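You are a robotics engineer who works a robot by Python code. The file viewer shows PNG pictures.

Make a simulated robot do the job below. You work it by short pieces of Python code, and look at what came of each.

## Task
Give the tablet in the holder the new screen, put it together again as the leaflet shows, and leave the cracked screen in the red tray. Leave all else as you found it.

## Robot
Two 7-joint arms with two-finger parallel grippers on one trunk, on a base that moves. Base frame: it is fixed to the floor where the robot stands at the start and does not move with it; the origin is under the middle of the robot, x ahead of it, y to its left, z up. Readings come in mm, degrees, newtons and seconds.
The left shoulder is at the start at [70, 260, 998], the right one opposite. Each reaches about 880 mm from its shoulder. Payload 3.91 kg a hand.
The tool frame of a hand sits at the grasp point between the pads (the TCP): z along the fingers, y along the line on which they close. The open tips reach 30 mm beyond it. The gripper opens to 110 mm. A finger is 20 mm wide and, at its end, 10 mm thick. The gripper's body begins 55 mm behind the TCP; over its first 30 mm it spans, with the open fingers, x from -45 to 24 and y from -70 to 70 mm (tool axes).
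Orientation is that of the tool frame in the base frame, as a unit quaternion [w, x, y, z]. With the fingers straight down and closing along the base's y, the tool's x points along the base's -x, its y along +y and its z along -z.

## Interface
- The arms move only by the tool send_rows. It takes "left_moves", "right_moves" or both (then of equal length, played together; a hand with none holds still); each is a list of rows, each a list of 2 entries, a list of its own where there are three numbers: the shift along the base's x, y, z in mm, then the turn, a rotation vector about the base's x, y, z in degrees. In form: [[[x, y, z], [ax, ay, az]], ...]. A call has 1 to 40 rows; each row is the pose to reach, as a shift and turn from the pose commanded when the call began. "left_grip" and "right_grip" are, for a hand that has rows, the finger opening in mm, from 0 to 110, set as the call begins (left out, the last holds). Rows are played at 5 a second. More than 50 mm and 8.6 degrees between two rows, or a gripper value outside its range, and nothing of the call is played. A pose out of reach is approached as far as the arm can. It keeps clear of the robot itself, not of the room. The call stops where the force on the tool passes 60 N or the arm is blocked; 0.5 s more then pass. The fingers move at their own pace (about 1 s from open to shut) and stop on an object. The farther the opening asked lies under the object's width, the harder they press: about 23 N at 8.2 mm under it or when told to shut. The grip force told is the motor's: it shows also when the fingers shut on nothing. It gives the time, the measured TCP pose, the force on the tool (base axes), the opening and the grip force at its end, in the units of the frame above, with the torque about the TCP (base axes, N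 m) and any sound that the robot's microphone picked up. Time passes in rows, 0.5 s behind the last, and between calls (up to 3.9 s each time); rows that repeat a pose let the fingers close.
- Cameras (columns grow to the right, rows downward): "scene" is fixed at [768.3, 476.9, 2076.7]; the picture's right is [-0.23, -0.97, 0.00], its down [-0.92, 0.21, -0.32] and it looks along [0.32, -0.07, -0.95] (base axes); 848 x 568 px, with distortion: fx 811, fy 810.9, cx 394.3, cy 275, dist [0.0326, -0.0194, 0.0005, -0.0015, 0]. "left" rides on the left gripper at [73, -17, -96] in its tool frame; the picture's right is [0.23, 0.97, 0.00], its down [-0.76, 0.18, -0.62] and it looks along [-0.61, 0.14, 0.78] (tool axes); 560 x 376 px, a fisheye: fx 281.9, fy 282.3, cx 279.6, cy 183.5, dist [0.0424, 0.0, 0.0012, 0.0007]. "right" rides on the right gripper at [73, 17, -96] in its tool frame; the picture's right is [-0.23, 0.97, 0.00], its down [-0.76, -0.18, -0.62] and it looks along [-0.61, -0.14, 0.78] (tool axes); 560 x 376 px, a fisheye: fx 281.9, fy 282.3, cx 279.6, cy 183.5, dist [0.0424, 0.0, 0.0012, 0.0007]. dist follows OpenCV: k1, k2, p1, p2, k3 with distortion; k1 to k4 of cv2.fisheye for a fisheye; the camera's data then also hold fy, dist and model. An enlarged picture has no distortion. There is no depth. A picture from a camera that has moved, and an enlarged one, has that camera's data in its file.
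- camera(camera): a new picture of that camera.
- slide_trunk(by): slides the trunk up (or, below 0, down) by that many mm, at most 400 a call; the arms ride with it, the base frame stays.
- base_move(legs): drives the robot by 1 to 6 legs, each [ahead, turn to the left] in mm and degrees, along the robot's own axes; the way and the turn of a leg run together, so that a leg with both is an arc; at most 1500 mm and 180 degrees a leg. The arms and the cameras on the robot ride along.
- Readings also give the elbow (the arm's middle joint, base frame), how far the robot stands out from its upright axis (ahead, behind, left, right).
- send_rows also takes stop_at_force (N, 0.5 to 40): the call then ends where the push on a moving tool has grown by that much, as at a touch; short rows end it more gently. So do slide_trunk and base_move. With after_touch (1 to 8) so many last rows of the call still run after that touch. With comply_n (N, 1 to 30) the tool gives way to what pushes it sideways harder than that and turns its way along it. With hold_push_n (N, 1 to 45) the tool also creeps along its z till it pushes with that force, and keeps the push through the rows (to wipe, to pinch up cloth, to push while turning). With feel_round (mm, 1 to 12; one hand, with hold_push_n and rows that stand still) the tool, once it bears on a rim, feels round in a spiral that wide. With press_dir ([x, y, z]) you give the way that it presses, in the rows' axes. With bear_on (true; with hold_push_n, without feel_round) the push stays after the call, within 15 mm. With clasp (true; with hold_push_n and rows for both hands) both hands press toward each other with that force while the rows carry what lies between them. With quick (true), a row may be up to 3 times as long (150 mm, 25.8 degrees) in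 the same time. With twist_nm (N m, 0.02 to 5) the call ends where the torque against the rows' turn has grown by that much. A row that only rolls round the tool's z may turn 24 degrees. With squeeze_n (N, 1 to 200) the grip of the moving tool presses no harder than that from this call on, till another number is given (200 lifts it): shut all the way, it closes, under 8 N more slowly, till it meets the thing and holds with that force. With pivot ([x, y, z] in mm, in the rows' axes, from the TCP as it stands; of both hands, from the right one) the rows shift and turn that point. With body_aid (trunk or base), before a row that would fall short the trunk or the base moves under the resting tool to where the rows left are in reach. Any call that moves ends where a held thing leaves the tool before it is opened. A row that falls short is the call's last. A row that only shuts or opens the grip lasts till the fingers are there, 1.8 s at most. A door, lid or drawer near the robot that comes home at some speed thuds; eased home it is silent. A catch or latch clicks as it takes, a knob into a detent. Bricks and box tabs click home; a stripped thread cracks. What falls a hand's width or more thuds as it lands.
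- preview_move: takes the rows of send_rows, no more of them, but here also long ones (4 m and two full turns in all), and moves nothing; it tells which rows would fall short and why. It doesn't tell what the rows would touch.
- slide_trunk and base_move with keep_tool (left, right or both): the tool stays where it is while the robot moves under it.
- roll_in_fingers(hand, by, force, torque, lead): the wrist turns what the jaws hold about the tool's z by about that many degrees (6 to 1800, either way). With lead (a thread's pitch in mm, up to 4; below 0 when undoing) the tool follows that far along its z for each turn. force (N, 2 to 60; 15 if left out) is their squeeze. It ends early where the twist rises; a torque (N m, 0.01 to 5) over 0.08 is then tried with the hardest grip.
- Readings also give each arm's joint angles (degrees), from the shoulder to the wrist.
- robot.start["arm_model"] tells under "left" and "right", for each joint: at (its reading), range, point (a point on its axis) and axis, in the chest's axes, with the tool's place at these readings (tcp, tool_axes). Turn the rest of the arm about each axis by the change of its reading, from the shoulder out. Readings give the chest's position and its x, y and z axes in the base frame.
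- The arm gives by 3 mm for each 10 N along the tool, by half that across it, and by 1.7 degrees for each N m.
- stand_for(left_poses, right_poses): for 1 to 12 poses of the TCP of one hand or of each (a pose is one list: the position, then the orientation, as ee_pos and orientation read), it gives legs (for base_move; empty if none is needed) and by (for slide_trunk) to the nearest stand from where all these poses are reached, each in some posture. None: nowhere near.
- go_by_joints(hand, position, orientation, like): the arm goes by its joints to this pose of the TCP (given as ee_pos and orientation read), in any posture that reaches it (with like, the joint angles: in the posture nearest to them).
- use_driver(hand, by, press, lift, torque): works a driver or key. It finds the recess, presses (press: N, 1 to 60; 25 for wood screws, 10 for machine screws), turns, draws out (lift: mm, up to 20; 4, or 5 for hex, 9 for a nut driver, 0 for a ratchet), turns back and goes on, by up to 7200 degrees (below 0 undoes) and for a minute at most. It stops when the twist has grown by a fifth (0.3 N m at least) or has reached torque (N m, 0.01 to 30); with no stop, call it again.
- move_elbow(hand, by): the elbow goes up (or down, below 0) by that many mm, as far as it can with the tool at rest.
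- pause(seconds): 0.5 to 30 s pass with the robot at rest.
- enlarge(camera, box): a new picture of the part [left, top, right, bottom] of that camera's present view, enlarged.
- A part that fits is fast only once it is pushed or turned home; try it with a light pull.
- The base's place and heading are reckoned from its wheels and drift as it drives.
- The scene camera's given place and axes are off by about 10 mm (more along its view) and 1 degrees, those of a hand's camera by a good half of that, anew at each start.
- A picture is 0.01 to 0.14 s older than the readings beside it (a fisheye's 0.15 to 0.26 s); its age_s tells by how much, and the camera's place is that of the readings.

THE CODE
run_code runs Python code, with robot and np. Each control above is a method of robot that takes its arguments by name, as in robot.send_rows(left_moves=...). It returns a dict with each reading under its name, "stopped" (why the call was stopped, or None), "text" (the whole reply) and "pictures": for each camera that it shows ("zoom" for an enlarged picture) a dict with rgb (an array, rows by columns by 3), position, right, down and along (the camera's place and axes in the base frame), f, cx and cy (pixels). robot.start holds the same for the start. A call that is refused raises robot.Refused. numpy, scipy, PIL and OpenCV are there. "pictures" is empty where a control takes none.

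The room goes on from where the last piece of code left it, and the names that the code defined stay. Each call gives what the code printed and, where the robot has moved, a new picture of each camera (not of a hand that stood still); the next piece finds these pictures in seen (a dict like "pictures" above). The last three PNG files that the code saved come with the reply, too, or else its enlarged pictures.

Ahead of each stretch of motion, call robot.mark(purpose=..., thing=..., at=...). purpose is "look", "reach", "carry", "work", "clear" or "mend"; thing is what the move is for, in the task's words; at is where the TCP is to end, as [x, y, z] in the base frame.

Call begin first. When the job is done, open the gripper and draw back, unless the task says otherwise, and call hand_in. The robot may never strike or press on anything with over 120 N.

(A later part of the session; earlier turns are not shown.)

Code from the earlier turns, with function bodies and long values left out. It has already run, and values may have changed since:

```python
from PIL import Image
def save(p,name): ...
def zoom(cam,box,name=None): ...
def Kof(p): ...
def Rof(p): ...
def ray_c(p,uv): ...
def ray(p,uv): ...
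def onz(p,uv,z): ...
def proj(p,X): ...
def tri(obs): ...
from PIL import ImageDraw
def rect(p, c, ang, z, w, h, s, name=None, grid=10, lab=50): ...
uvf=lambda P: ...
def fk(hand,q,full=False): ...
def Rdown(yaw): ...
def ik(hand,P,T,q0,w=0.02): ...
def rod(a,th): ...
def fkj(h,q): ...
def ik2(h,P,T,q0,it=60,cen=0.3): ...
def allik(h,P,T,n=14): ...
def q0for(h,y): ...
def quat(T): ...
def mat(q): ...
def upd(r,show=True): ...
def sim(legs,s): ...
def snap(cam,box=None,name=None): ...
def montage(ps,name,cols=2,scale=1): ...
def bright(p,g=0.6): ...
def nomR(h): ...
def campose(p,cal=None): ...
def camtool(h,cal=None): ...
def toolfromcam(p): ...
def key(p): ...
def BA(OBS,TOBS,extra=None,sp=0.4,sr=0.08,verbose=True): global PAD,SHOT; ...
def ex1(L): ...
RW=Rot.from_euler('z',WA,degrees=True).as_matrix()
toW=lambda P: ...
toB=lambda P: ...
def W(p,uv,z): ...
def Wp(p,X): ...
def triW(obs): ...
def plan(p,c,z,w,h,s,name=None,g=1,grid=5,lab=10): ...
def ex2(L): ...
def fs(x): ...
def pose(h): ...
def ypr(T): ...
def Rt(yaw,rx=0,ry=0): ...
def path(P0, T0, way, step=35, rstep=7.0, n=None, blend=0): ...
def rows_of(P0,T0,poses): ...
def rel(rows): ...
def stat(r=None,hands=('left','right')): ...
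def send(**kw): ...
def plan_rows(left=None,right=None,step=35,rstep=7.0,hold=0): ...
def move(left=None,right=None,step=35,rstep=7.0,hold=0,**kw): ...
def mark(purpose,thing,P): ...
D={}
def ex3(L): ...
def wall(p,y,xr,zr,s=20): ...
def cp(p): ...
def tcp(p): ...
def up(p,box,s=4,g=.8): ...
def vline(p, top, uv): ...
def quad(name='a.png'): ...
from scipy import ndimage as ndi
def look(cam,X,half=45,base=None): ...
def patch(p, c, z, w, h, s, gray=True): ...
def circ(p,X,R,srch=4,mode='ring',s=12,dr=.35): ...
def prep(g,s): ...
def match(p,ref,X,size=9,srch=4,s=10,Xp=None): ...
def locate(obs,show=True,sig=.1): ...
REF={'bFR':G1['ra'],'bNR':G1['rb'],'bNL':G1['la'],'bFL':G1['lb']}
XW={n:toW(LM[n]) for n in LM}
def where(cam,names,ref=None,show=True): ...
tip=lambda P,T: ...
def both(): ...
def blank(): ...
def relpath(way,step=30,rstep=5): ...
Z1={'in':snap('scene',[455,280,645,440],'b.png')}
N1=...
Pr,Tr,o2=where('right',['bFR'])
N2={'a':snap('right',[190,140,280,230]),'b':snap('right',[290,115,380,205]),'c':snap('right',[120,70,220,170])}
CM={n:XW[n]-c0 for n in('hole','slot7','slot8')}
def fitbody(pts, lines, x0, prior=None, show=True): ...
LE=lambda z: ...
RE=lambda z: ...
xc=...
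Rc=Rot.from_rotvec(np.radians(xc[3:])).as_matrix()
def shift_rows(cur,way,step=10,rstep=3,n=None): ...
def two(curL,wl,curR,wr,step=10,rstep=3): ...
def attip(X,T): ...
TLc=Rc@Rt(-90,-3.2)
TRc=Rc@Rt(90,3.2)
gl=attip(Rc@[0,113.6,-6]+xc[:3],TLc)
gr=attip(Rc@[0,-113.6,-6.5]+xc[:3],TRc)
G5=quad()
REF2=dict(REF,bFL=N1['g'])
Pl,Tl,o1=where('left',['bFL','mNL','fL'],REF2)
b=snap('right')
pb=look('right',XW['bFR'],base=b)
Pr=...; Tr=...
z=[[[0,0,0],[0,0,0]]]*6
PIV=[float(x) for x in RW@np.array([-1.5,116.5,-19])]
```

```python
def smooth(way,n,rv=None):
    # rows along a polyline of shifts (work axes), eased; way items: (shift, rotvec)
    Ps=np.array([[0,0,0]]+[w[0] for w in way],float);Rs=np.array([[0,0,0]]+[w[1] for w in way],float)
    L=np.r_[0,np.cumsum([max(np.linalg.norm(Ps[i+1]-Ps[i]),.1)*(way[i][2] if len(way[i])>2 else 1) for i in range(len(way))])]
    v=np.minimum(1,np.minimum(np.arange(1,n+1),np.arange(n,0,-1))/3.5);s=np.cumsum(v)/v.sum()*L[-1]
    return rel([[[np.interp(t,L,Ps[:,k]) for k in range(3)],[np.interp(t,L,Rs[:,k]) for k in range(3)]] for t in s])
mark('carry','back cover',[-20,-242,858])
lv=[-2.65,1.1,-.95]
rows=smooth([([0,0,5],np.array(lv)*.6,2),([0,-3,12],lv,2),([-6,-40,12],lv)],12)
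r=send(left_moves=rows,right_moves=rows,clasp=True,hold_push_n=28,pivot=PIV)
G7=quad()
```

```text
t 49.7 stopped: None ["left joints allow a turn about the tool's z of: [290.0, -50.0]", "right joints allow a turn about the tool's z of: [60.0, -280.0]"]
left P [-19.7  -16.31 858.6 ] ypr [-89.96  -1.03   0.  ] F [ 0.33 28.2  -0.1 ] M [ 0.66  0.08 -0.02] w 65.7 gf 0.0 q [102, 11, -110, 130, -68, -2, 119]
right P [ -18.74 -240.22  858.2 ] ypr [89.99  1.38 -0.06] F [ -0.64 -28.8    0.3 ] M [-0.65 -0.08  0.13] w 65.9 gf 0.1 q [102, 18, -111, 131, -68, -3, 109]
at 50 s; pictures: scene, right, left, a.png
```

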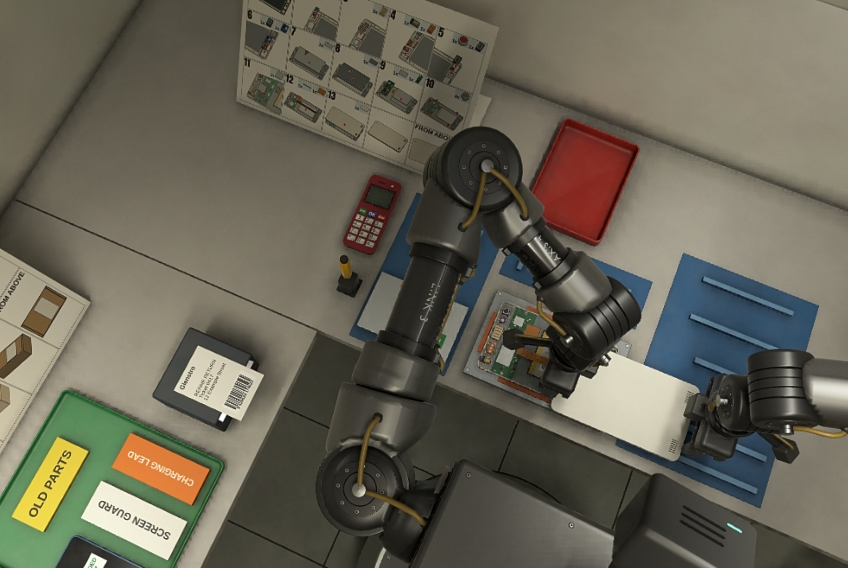

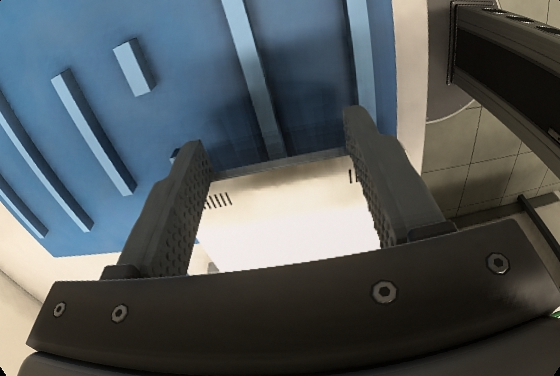

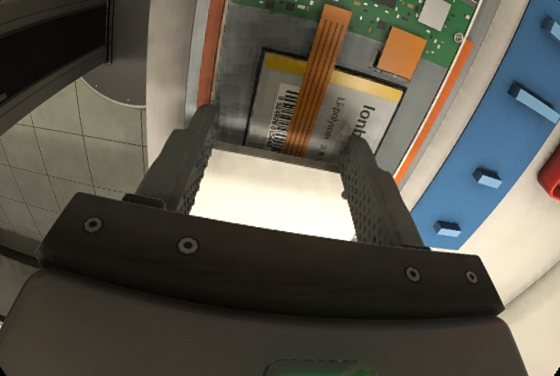

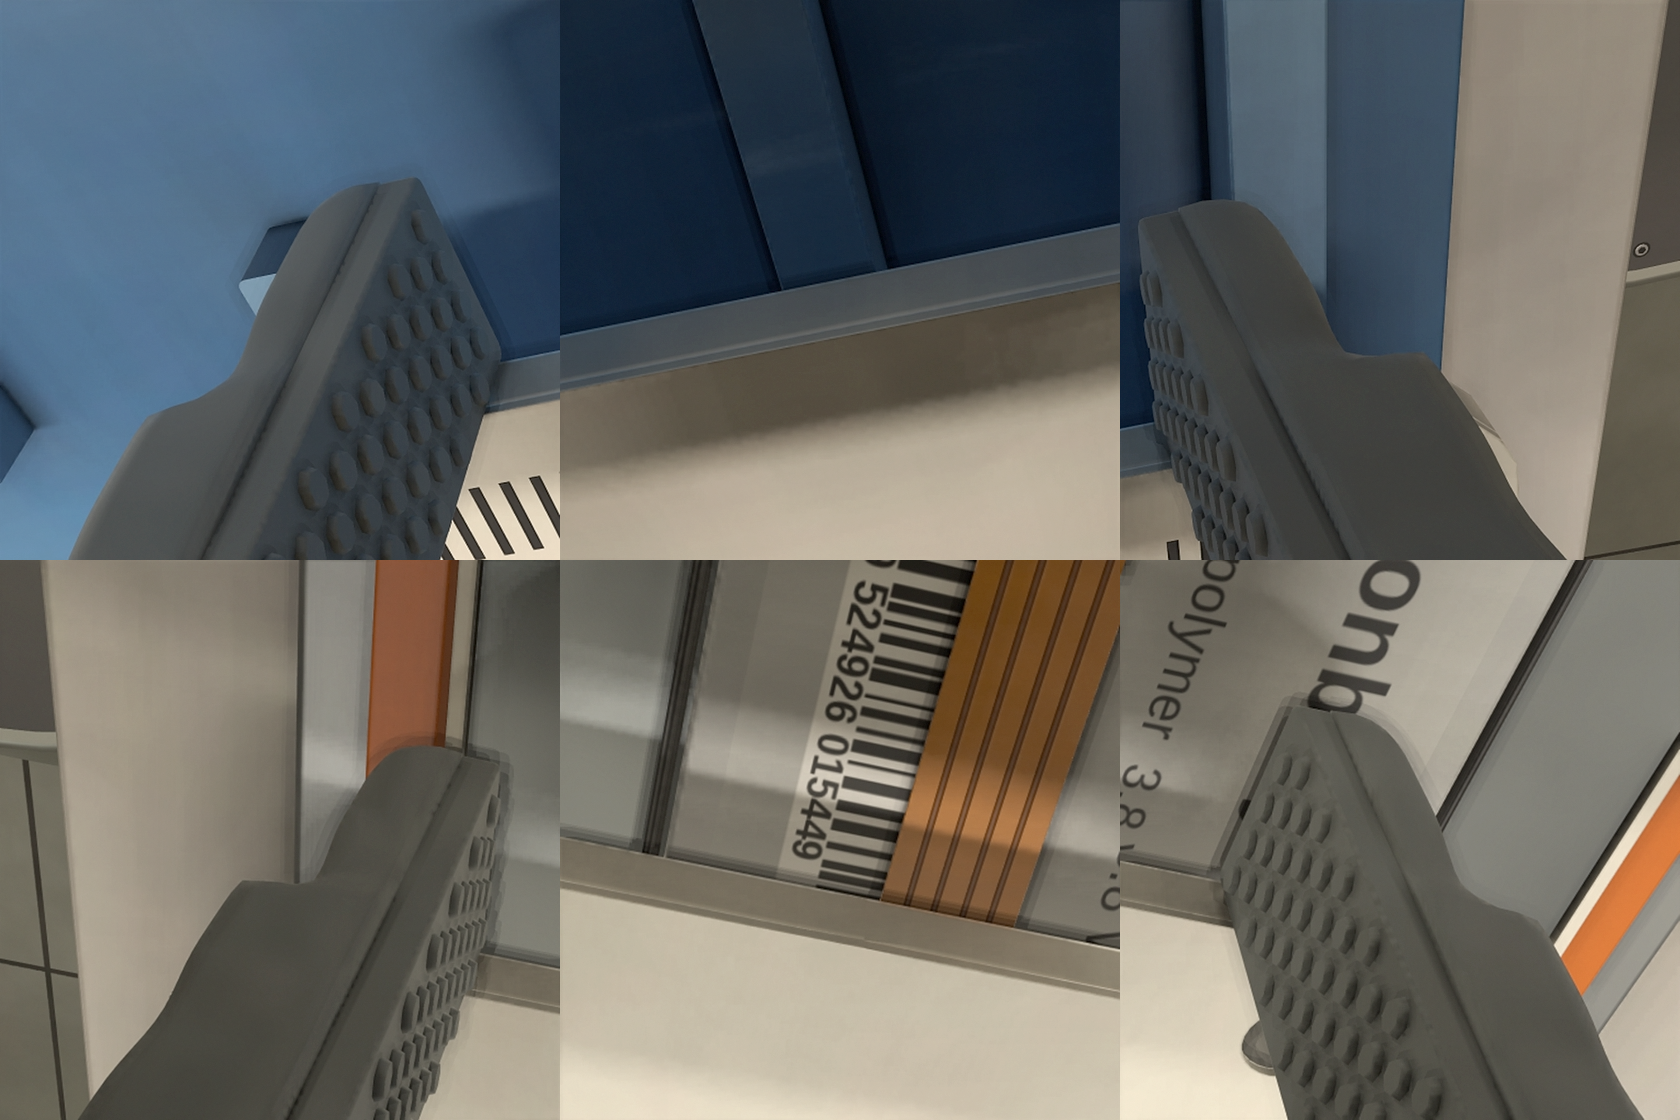

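```python
N3={'a':snap('left',[235,0,365,130]),'b':snap('left',[345,0,475,130])}
rows=smooth([([-19,-120,0],[0,0,0]),([-20.7,-131,-4],[0,0,0]),([-20.7,-131,-13],[0,0,0])],23)
mark('carry','back cover',[-40,-372,845])
r=send(left_moves=rows,right_moves=rows,clasp=True,hold_push_n=28,pivot=PIV)
K1={'r':snap('right',[185,60,375,215]),'l':snap('left',[185,60,375,215])}
montage([bright(K1['r']),bright(K1['l'])],'a.png')
```

```text
t 54.9 stopped: None ["left joints allow a turn about the tool's z of: [300.0, -50.0]", "right joints allow a turn about the tool's z of: [80.0, -260.0]"]
left P [ -40.99 -148.54  845.7 ] ypr [-90.11  -0.97  -0.15] F [-0.94 27.39  0.4 ] M [ 0.67  0.08 -0.15] w 65.7 gf 0.0 q [99, -9, -106, 113, -70, 1, 123]
right P [ -38.79 -373.28  844.5 ] ypr [89.99  1.33 -0.16] F [  1.39 -27.67  -0.3 ] M [-0.62 -0.11  0.04] w 65.9 gf 0.1 q [101, 42, -115, 139, -71, -8, 93]
at 55 s; pictures: scene, right, left, a.png
```

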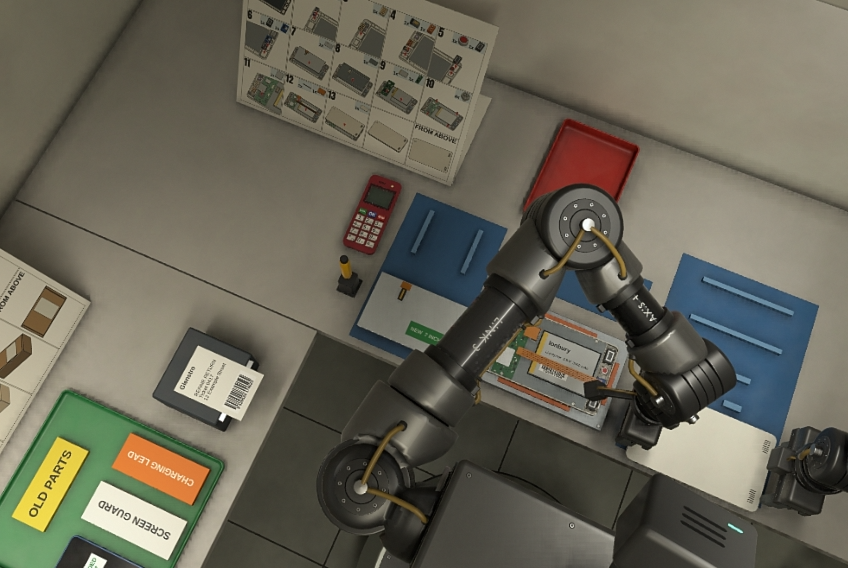

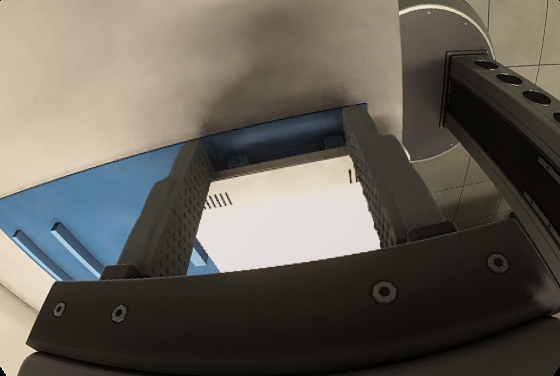

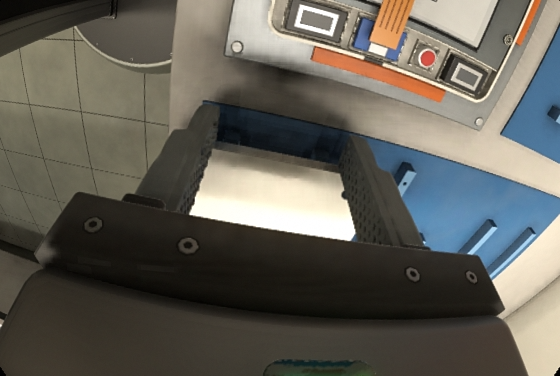

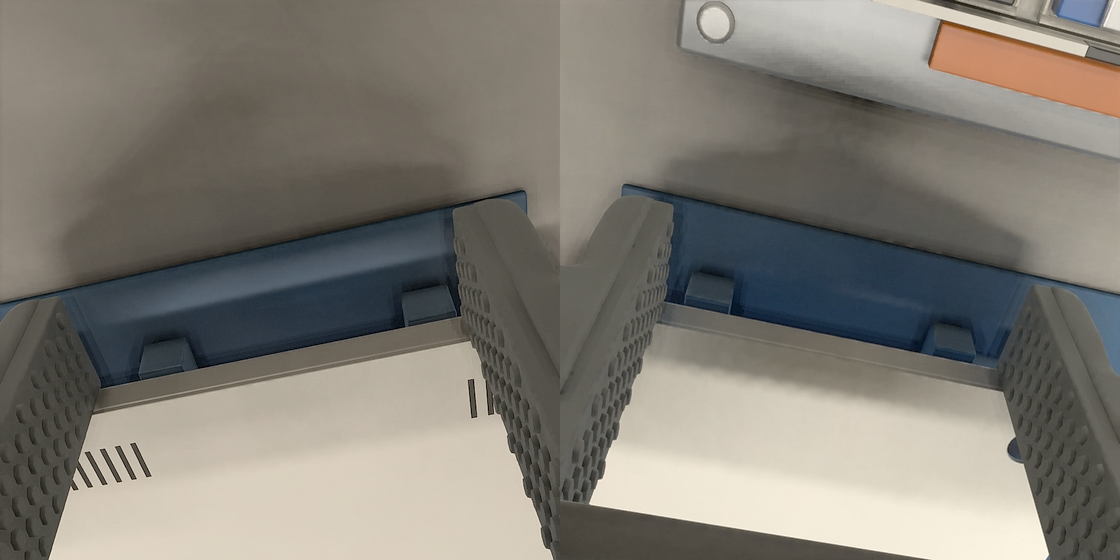

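```python
Pl,Tl,o1=where('left',['bNR','bFR'])
K2={'ra':snap('right',[215,130,285,200]),'rb':snap('right',[285,115,355,185]),'la':snap('left',[205,105,275,175]),'lb':snap('left',[285,120,355,190])}
montage([bright(K2[k],.45) for k in('ra','rb','la','lb')],'a.png')
N4={'a':snap('left',[260,0,360,100]),'b':snap('left',[340,0,440,100]),'c':snap('left',[420,15,530,125])}
montage([N4[k] for k in 'abc'],'b.png',3)
Z1['a']=snap('scene',[470,295,630,415],'c.png')
```

```text
left TCP [ -39.97 -149.08  843.99] ypr [-90.15  -0.94  -0.22] tip [ -39.85 -149.57  813.99] corr [-0.   -0.03 -0.11  0.86 -0.09  0.01] res [0.06 0.06]
  ncc {'bNR': np.float64(0.4), 'bFR': np.float64(0.57)}
at 55 s; pictures: a.png, b.png, c.png
```

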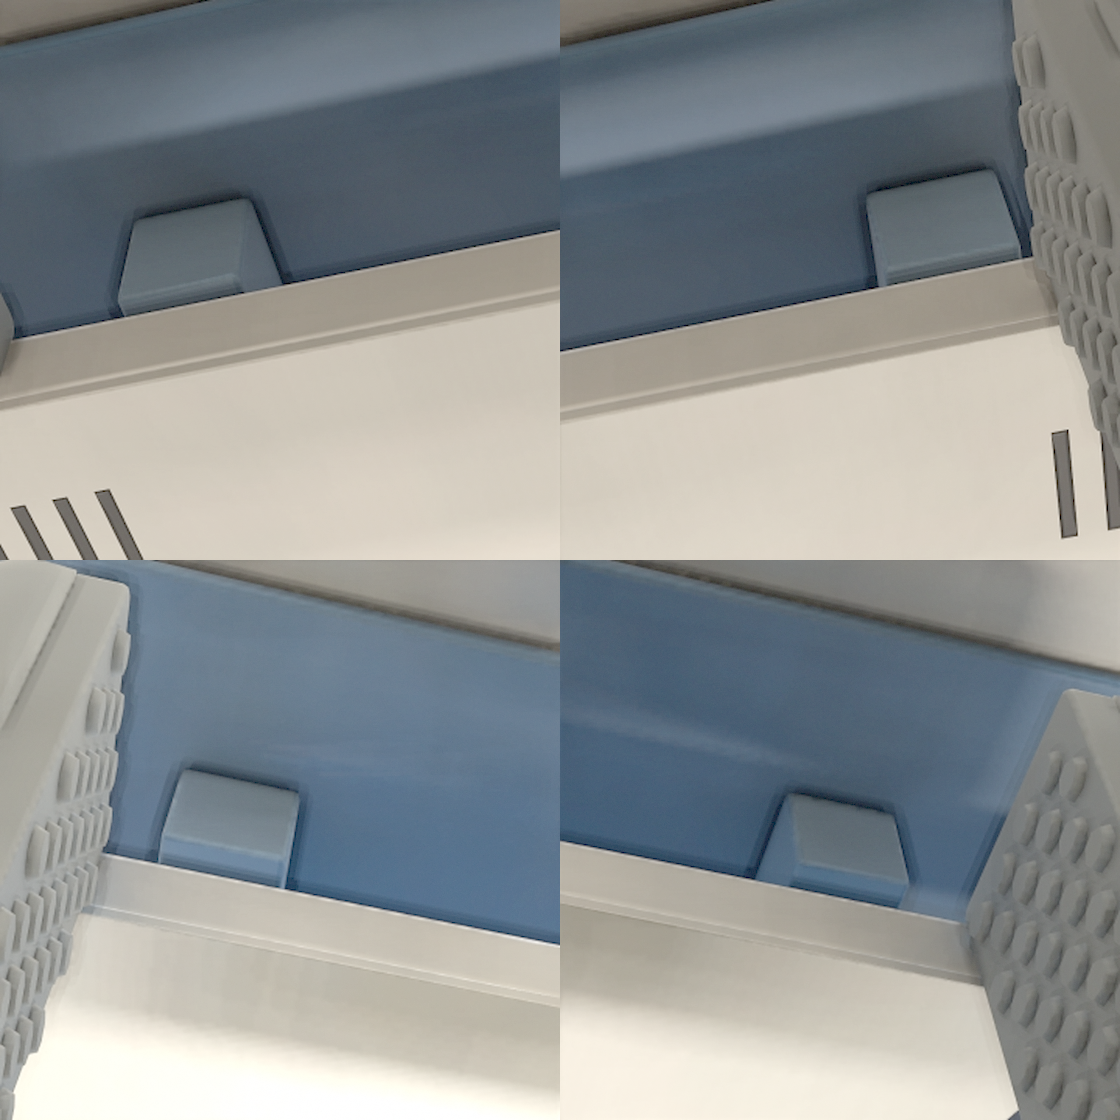

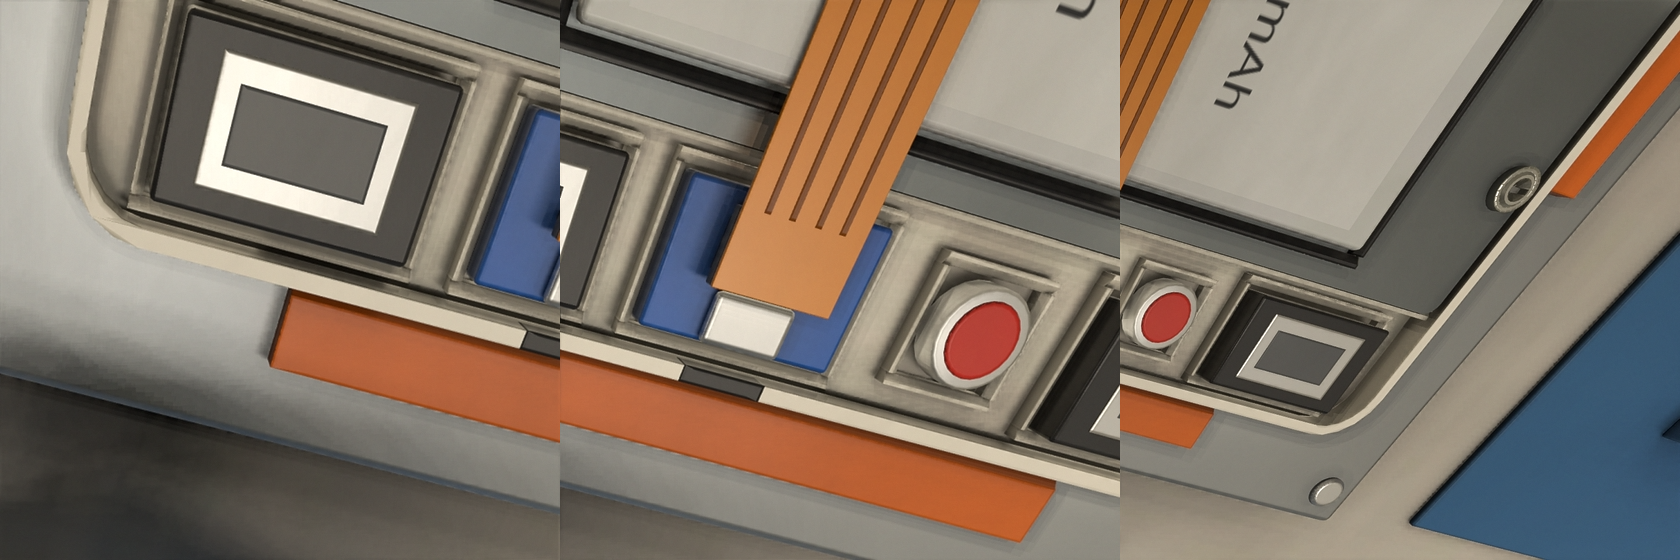

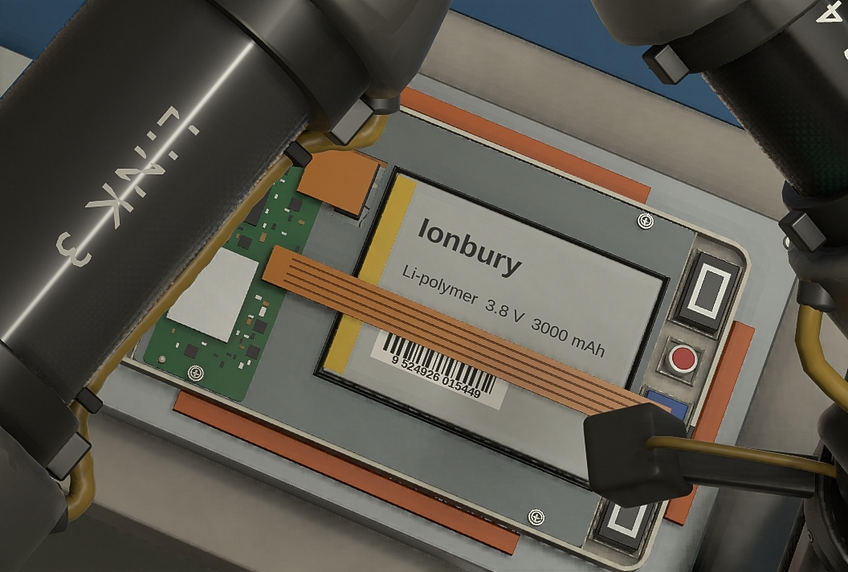

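```python
for k,bot,top in(('la',(240,219),(228,285)),('lb',(283,243),(290,310))):
    b=W(K2[k],bot,799.7)[0];print(k,b,vline(K2[k],b,top))
def edge2(p,uv_top,uv_bot,h):
    # a vertical face of height h across work y: returns y and top z from its two edges
    q=cp(p);o=q['position'];a=ray(q,uv_top)[0];b=ray(q,uv_bot)[0];sa,sb=a[2]/a[1],b[2]/b[1]
    dy=h/(sa-sb);return o[1]+dy,o[2]+sa*dy
print('skirt L',edge2(K2['la'],(300,393),(300,332),7.3),edge2(K2['lb'],(200,385),(200,323),7.3))
for k,bot,top in(('ra',(190,208),(178,284)),('rb',(368,180),(385,250))):
    b=W(K2[k],bot,799.7)[0];print(k,b,vline(K2[k],b,top),W(K2[k],top,809.7))
print('skirt R',edge2(K2['ra'],(300,356),(300,280),7.3),edge2(K2['rb'],(300,362),(300,292),7.3),tip(*tcp(K2['ra'])))
```

```text
la [ -65.9  -159.88  799.7 ] [ -65.54 -159.91  809.19]
lb [ -13.55 -160.27  799.7 ] [ -14.02 -160.52  808.87]
skirt L (np.float64(-157.61110422794852), np.float64(824.3456992186079)) (np.float64(-154.1440031052984), np.float64(830.3112026158421))
ra [ -15.67 -359.65  799.7 ] [ -15.86 -359.54  809.  ] [[ -16.12 -360.02  809.7 ]]
rb [ -68.13 -359.47  799.7 ] [ -67.95 -359.45  808.63] [[ -67.87 -360.17  809.7 ]]
skirt R (np.float64(-371.35213000425597), np.float64(835.8964727575382)) (np.float64(-362.79382341760856), np.float64(823.6501353453194)) [ -39.42 -371.54  813.64]
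at 55 s; pictures: none, as the robot has not moved
```

```python
mark('carry','back cover',[-40,-372,833])
rows=rel([[[-1.2,.6,z],[0,0,-.5]] for z in (-1,-2.5,-4,-5.5,-7,-8.5,-10,-11.2,-12.2)])
r=send(left_moves=rows,right_moves=rows,clasp=True,hold_push_n=24,pivot=PIV,stop_at_force=6)
REFL={'bNR':o1['bNR'],'bFR':o1['bFR']}
Pl,Tl,o3=where('left',['bNR','bFR'],REFL)
G8=quad()
```

```text
t 57.0 stopped: None ["left joints allow a turn about the tool's z of: [300.0, -50.0]", "right joints allow a turn about the tool's z of: [80.0, -260.0]"]
left P [ -40.19 -148.95  835.  ] ypr [-90.78  -1.49  -0.14] F [-1.04 24.33  2.8 ] M [ 0.58 -0.02 -0.15] w 65.7 gf 0.0 q [98, -9, -107, 113, -69, -1, 122]
right P [ -41.93 -371.38  833.7 ] ypr [89.12  1.33 -0.17] F [  1.92 -24.18   2.2 ] M [-0.57  0.17 -0.05] w 65.9 gf 0.1 q [99, 41, -116, 139, -70, -10, 93]
left TCP [ -39.78 -148.17  832.64] ypr [-90.87  -1.54  -0.18] tip [ -39.69 -148.98  802.65] corr [-0.   -0.01 -0.06 -0.16 -0.73 -0.02] res [0.04 0.04]
  ncc {'bNR': np.float64(0.97), 'bFR': np.float64(0.97)}
at 57 s; pictures: scene, right, left, a.png
```

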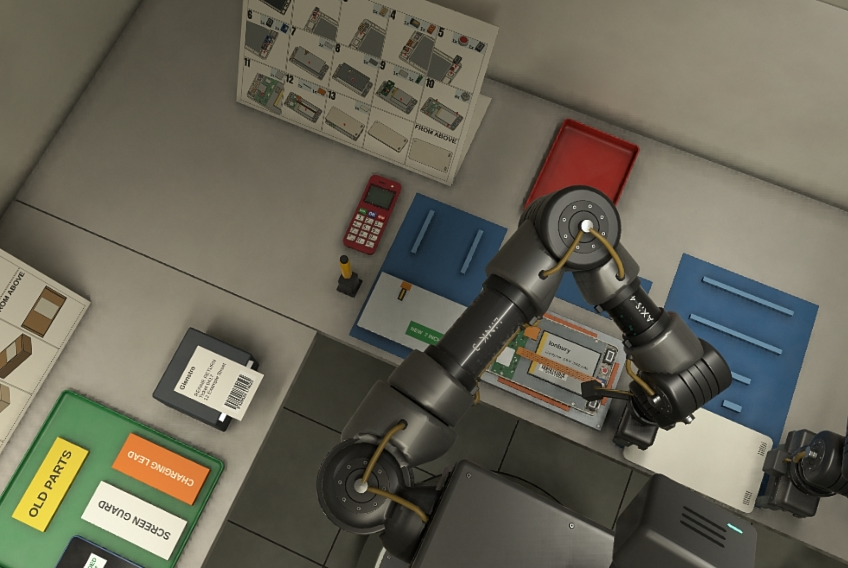

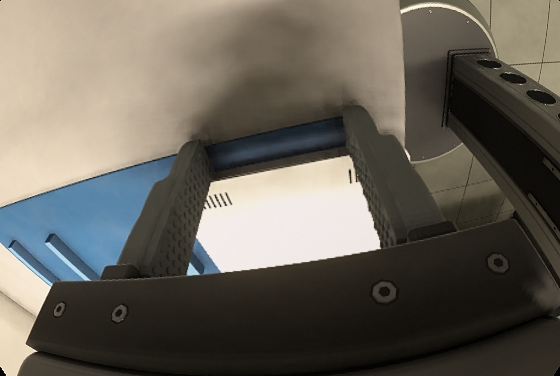

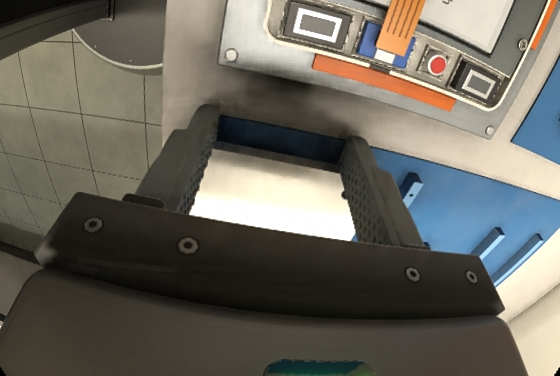

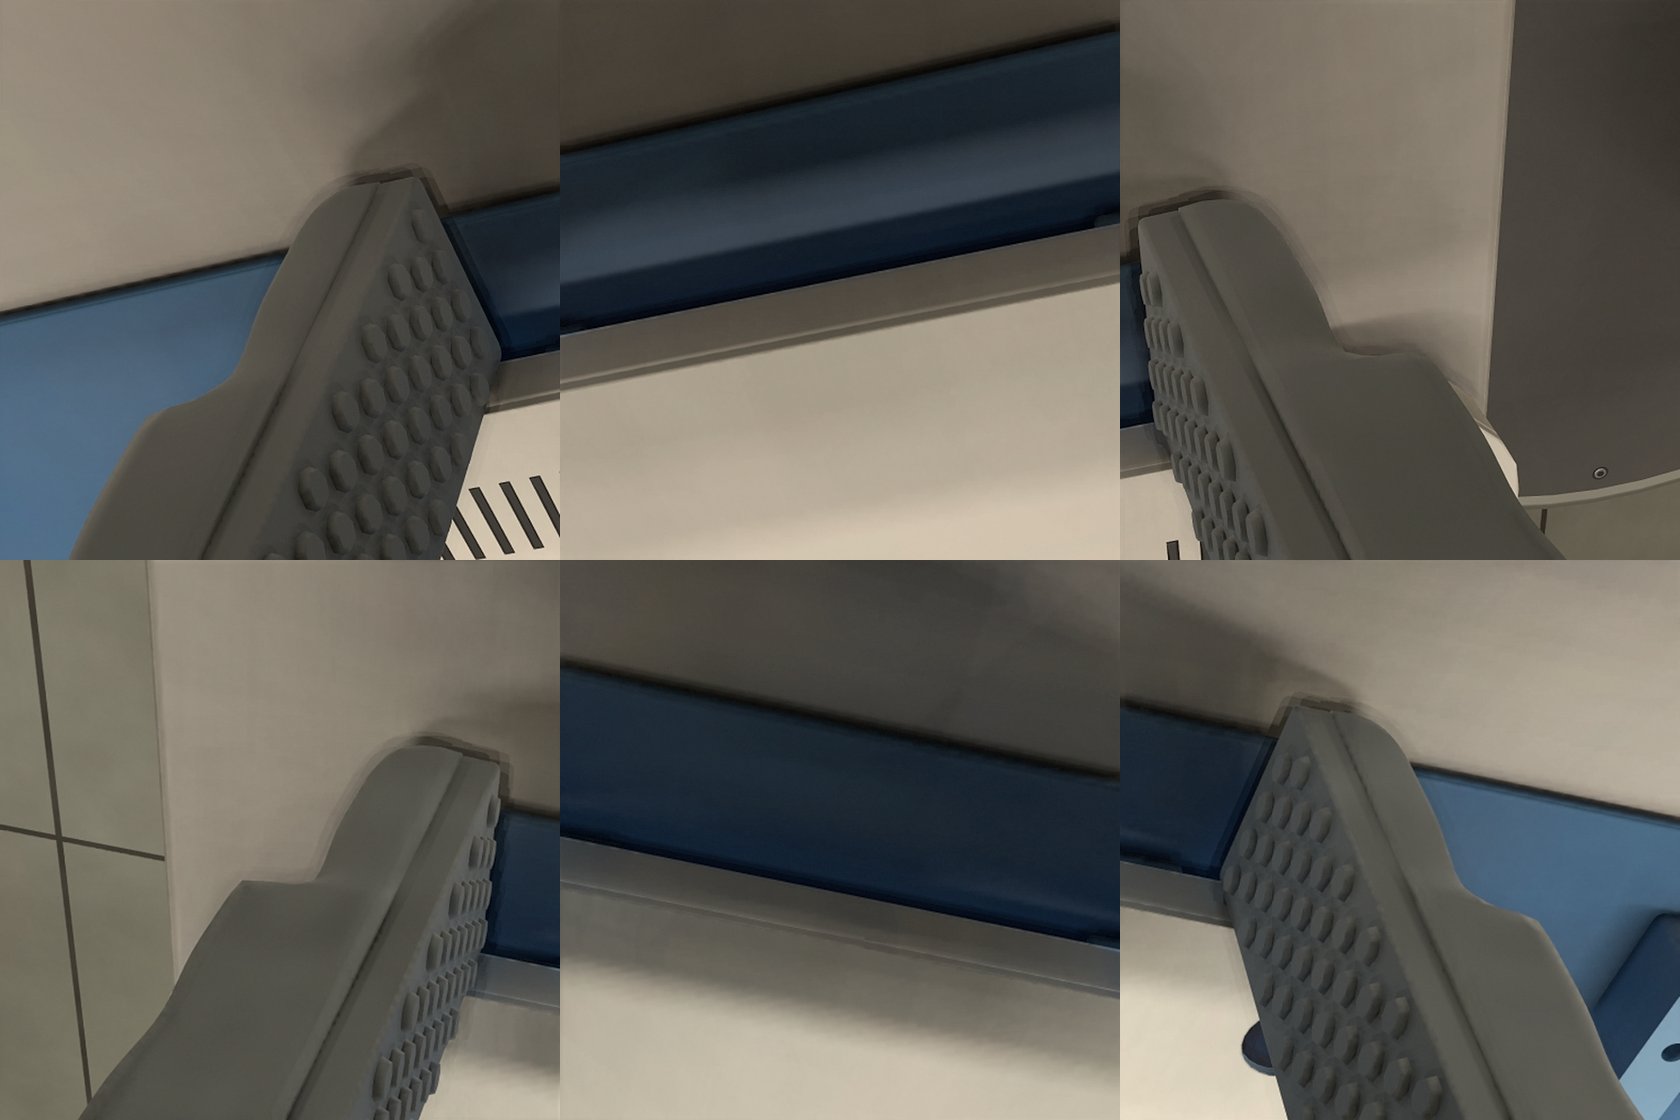

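```python
COVPARK=dict(left=(Pl,Tl),pics=G8)
def mosaic(ps,c,z,w,h,s,name,g=.8):
    out=None
    for p in ps:
        im=plan(p,c,z,w,h,s,None,g,0)
        m=im.sum(2)>12;m=ndi.binary_erosion(m,iterations=3)
        out=im if out is None else np.where(m[...,None],im,out)
    I=Image.fromarray(out);d=ImageDraw.Draw(I);Wn,Hn=I.size
    for x in np.arange(np.ceil((c[0]-h/2)/5)*5,c[0]+h/2,5):
        y=Hn/2-(x-c[0])*s;d.line([(0,y),(6,y)],fill='yellow');d.line([(Wn-6,y),(Wn,y)],fill='yellow')
        if x%10==0:d.text((8,y-5),str(int(x)),fill='yellow')
    for v in np.arange(np.ceil((c[1]-w/2)/5)*5,c[1]+w/2,5):
        x=Wn/2-(v-c[1])*s;d.line([(x,0),(x,6)],fill='yellow');d.line([(x,Hn-6),(x,Hn)],fill='yellow')
        if v%10==0:d.text((x-8,8),str(int(v)),fill='yellow')
    I.save(name)
plan(Z1['a'],(0,0),817,220,140,6,'a.png');
mosaic([N1[k] for k in 'cbaed'],(0,55),817,100,140,8,'b.png')
mosaic([N4[k] for k in 'cab'],(0,-80),817,70,140,8,'c.png')
```

```text
at 57 s; pictures: a.png, b.png, c.png
```

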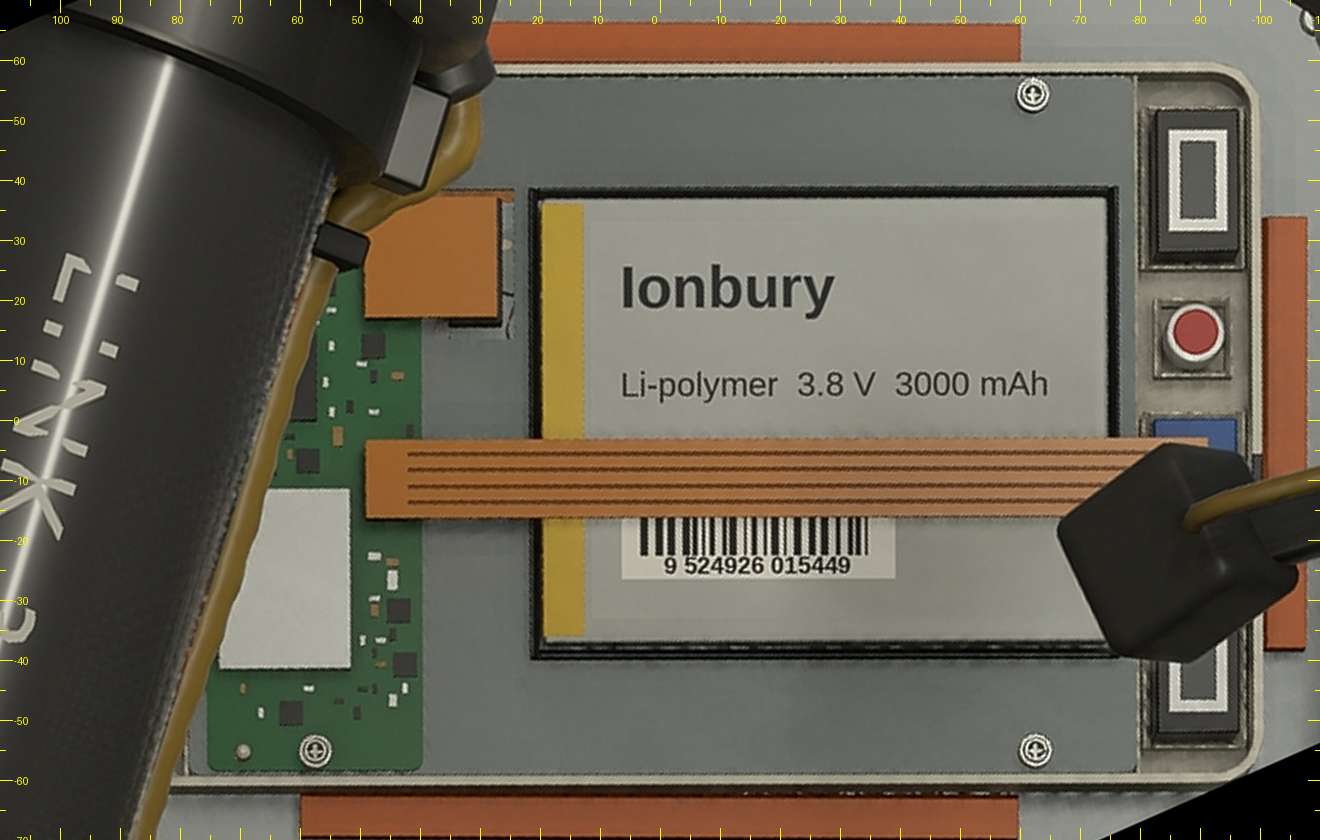

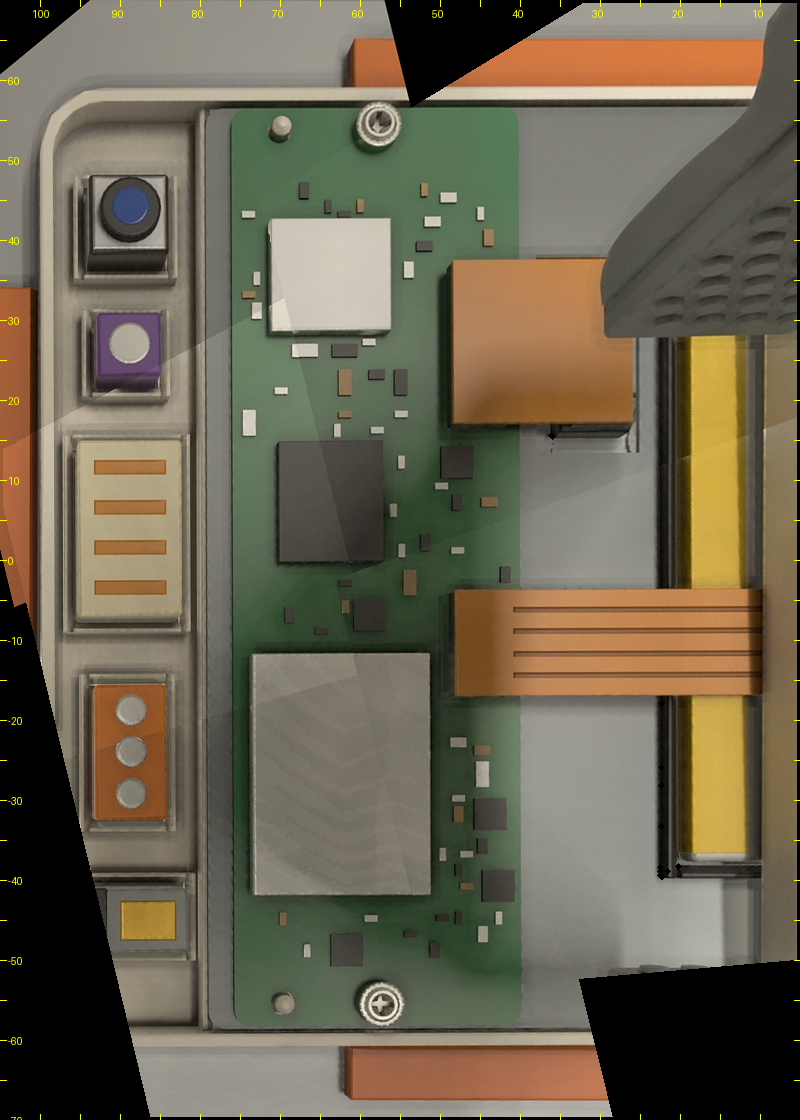

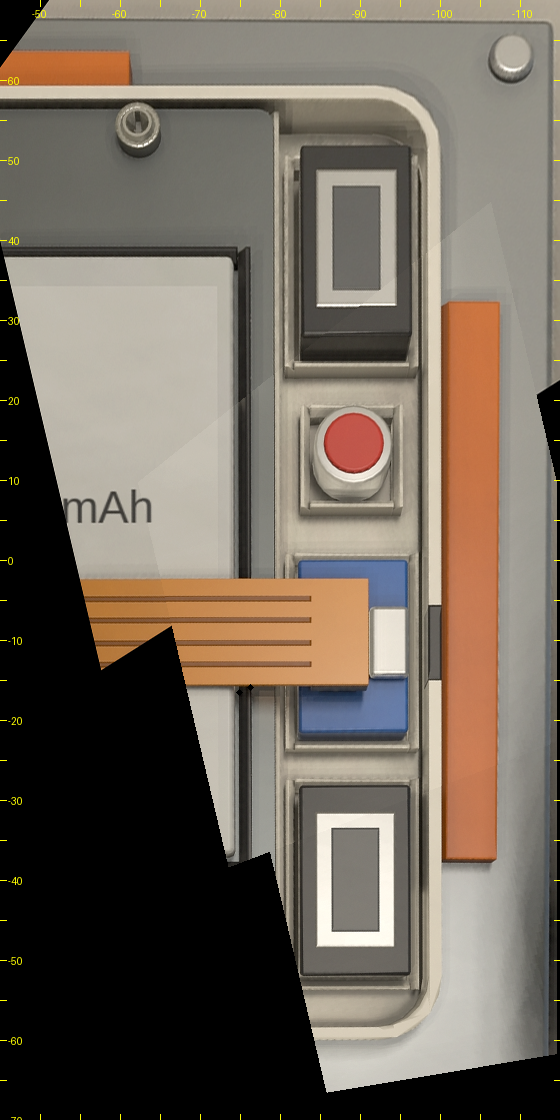

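```python
mark('clear','back cover',[-40,-384,850])
r=send(left_moves=rel([[[0,3,0]],[[0,7,0]],[[0,11,3]],[[0,13,14]],[[0,14,30]]]),right_moves=rel([[[0,-3,0]],[[0,-7,0]],[[0,-11,3]],[[0,-13,14]],[[0,-14,30]]]))
gR=attip([0,-40,838],Rt(90,22))
wl=[([-35,-110,878],None),([-10,20,878],Rt(-90)),([-10,31.5,864],None)]
wr=[([-38,-360,880],None),(gR[0]+[0,-40,12],Rt(90,16)),gR]
kw=plan_rows(wl,wr,step=28);print(len(kw['left_moves']),robot.preview_move(**kw)['text'])
```

```text
t 58.5 stopped: None ["left joints allow a turn about the tool's z of: [300.0, -50.0]", "right joints allow a turn about the tool's z of: [80.0, -260.0]"]
left P [ -42.18 -142.71  864.1 ] ypr [-90.62  -3.23  -0.02] F [-0.26 -0.32  0.  ] M [-0.   -0.01  0.  ] w 65.7 gf 0.0 q [100, -7, -104, 116, -69, 1, 124]
right P [ -40.22 -378.93  863.3 ] ypr [89.38  3.12 -0.18] F [ 0.34 -0.12 -1.  ] M [-0.01 -0.05  0.04] w 65.9 gf 0.1 q [104, 45, -114, 141, -71, -4, 92]
14 every row is in reach
at 59 s; pictures: scene, right, left
```

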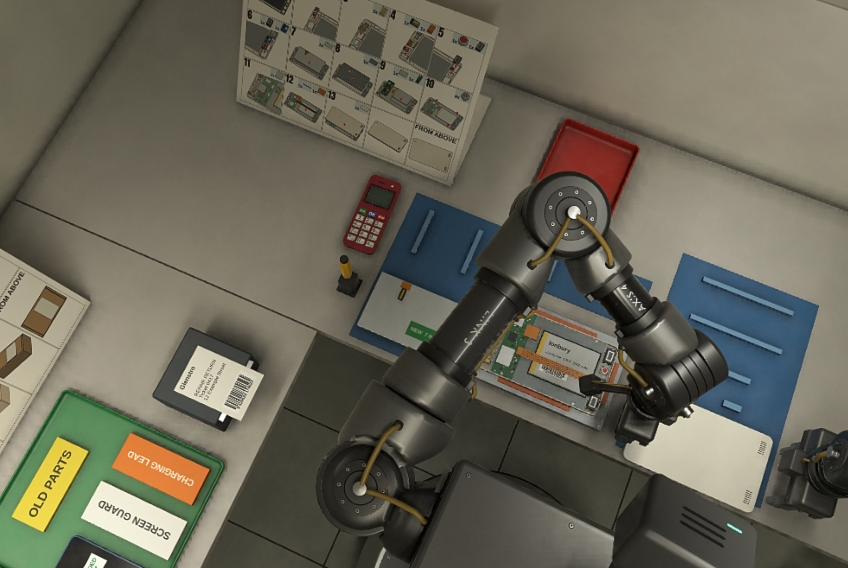

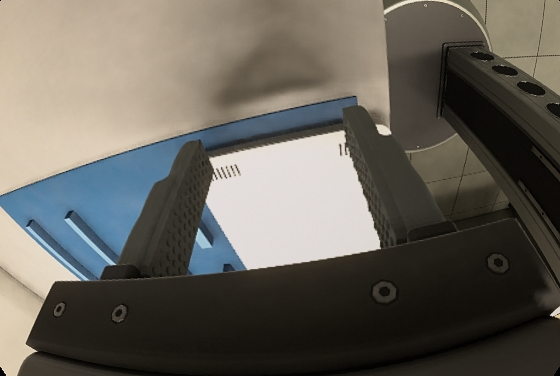

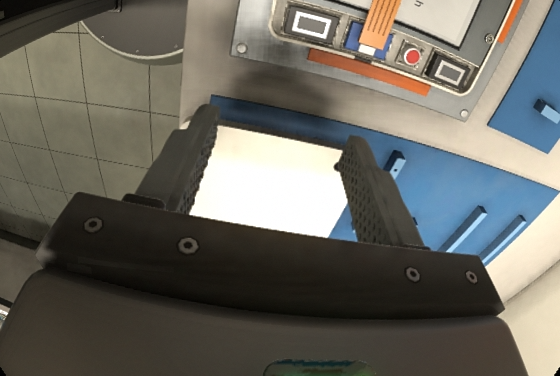

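```python
Pl,Tl,o3=where('left',['bNR','bFR'],REFL)
N5={'a':snap('left',[260,0,360,100]),'b':snap('left',[330,0,430,100]),'c':snap('left',[410,10,520,120])}
mark('reach','long flex cable',[-10,31.5,864])
r=send(**kw,left_grip=24,right_grip=88)
Z1['b']=snap('scene',[470,280,640,430],'a.png')
```

```text
left TCP [ -40.91 -143.19  862.11] ypr [-90.6   -3.26  -0.02] tip [ -40.9  -144.9   832.16] corr [ 0.   -0.02 -0.15 -0.88  0.25 -1.02] res [0.08 0.07]
  ncc {'bNR': np.float64(0.9), 'bFR': np.float64(0.98)}
t 61.9 stopped: None ["left joints allow a turn about the tool's z of: [280.0, -50.0]", "right joints allow a turn about the tool's z of: [70.0, -180.0]"]
left P [ -9.77  33.25 863.9 ] ypr [-89.6    0.15  -0.21] F [0.52 0.14 0.8 ] M [ 0.01 -0.02  0.  ] w 23.7 gf 0.0 q [105, 18, -112, 133, -68, -1, 114]
right P [ -0.85 -51.48 866.4 ] ypr [89.79 21.97 -0.28] F [ 0.47  0.72 -0.2 ] M [ 0.03 -0.   -0.01] w 88.2 gf 0.0 q [95, 5, -102, 115, -57, -7, 107]
at 62 s; pictures: scene, right, left, a.png
```

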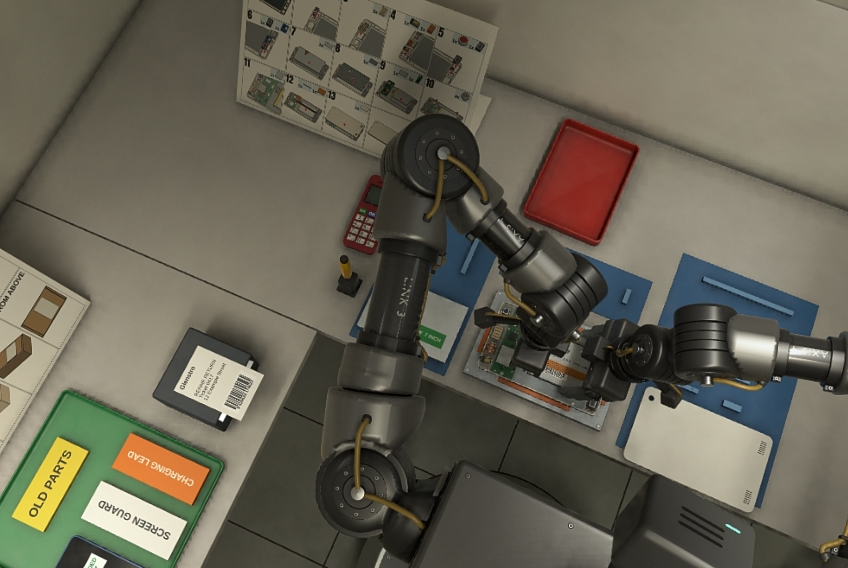

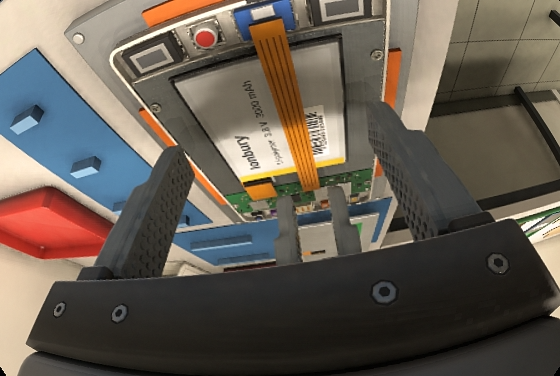

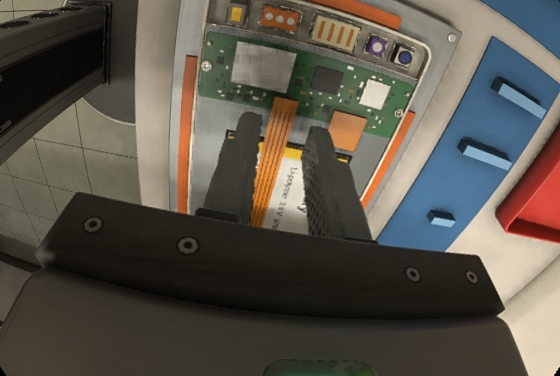

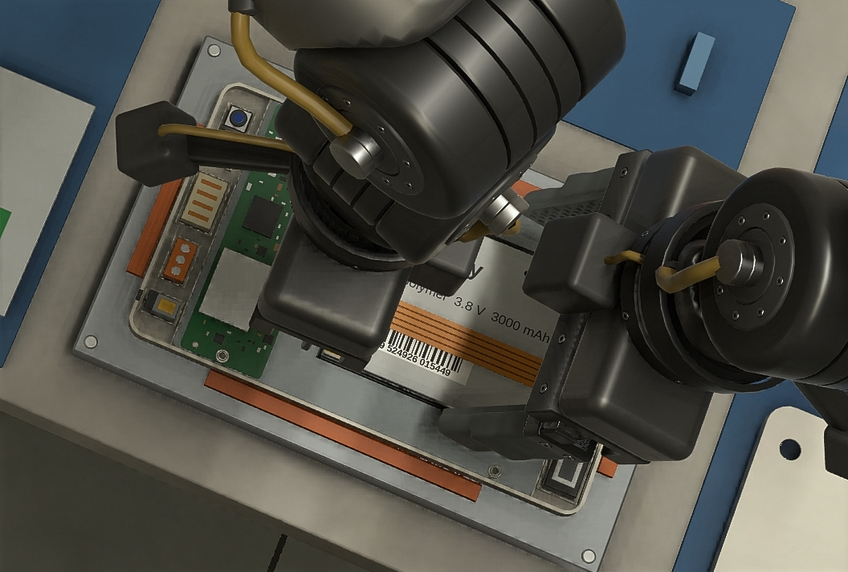

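```python
def tiles(cam,xs,ys,sz=96):
    out=[]
    for y in ys:
        for x in xs: out.append(snap(cam,[x,y,x+sz,y+sz]))
    return out
T_L1=tiles('left',[170,240,310,380],[0,65,130]);T_R1=tiles('right',[55,130,205,280,330],[0,65,130])
montage([bright(p,.8) for p in T_L1],'a.png',4,.75);montage([bright(p,.8) for p in T_R1],'b.png',5,.65)
Pl,Tl,o1=where('left',['bFL','mNL','fL'],REF2)
REF['fR']=D['rc']
Pr,Tr,o2=where('right',['bFR','fR'])
```

```text
left TCP [ -9.26  33.65 863.34] ypr [-89.69   0.08  -0.17] tip [ -9.17  33.7  833.34] corr [ 0.01 -0.    0.   -0.12  0.51  0.4 ] res [0.02 0.01 0.01]
  ncc {'bFL': np.float64(0.98), 'mNL': np.float64(0.98), 'fL': np.float64(0.99)}
right TCP [  0.22 -51.16 864.32] ypr [89.9  22.11 -0.19] tip [  0.31 -39.87 836.52] corr [ 0.   -0.03  0.12  1.32  0.69 -3.07] res [0.53 0.54]
  ncc {'bFR': np.float64(0.87), 'fR': np.float64(0.61)}
at 62 s; pictures: a.png, b.png
```

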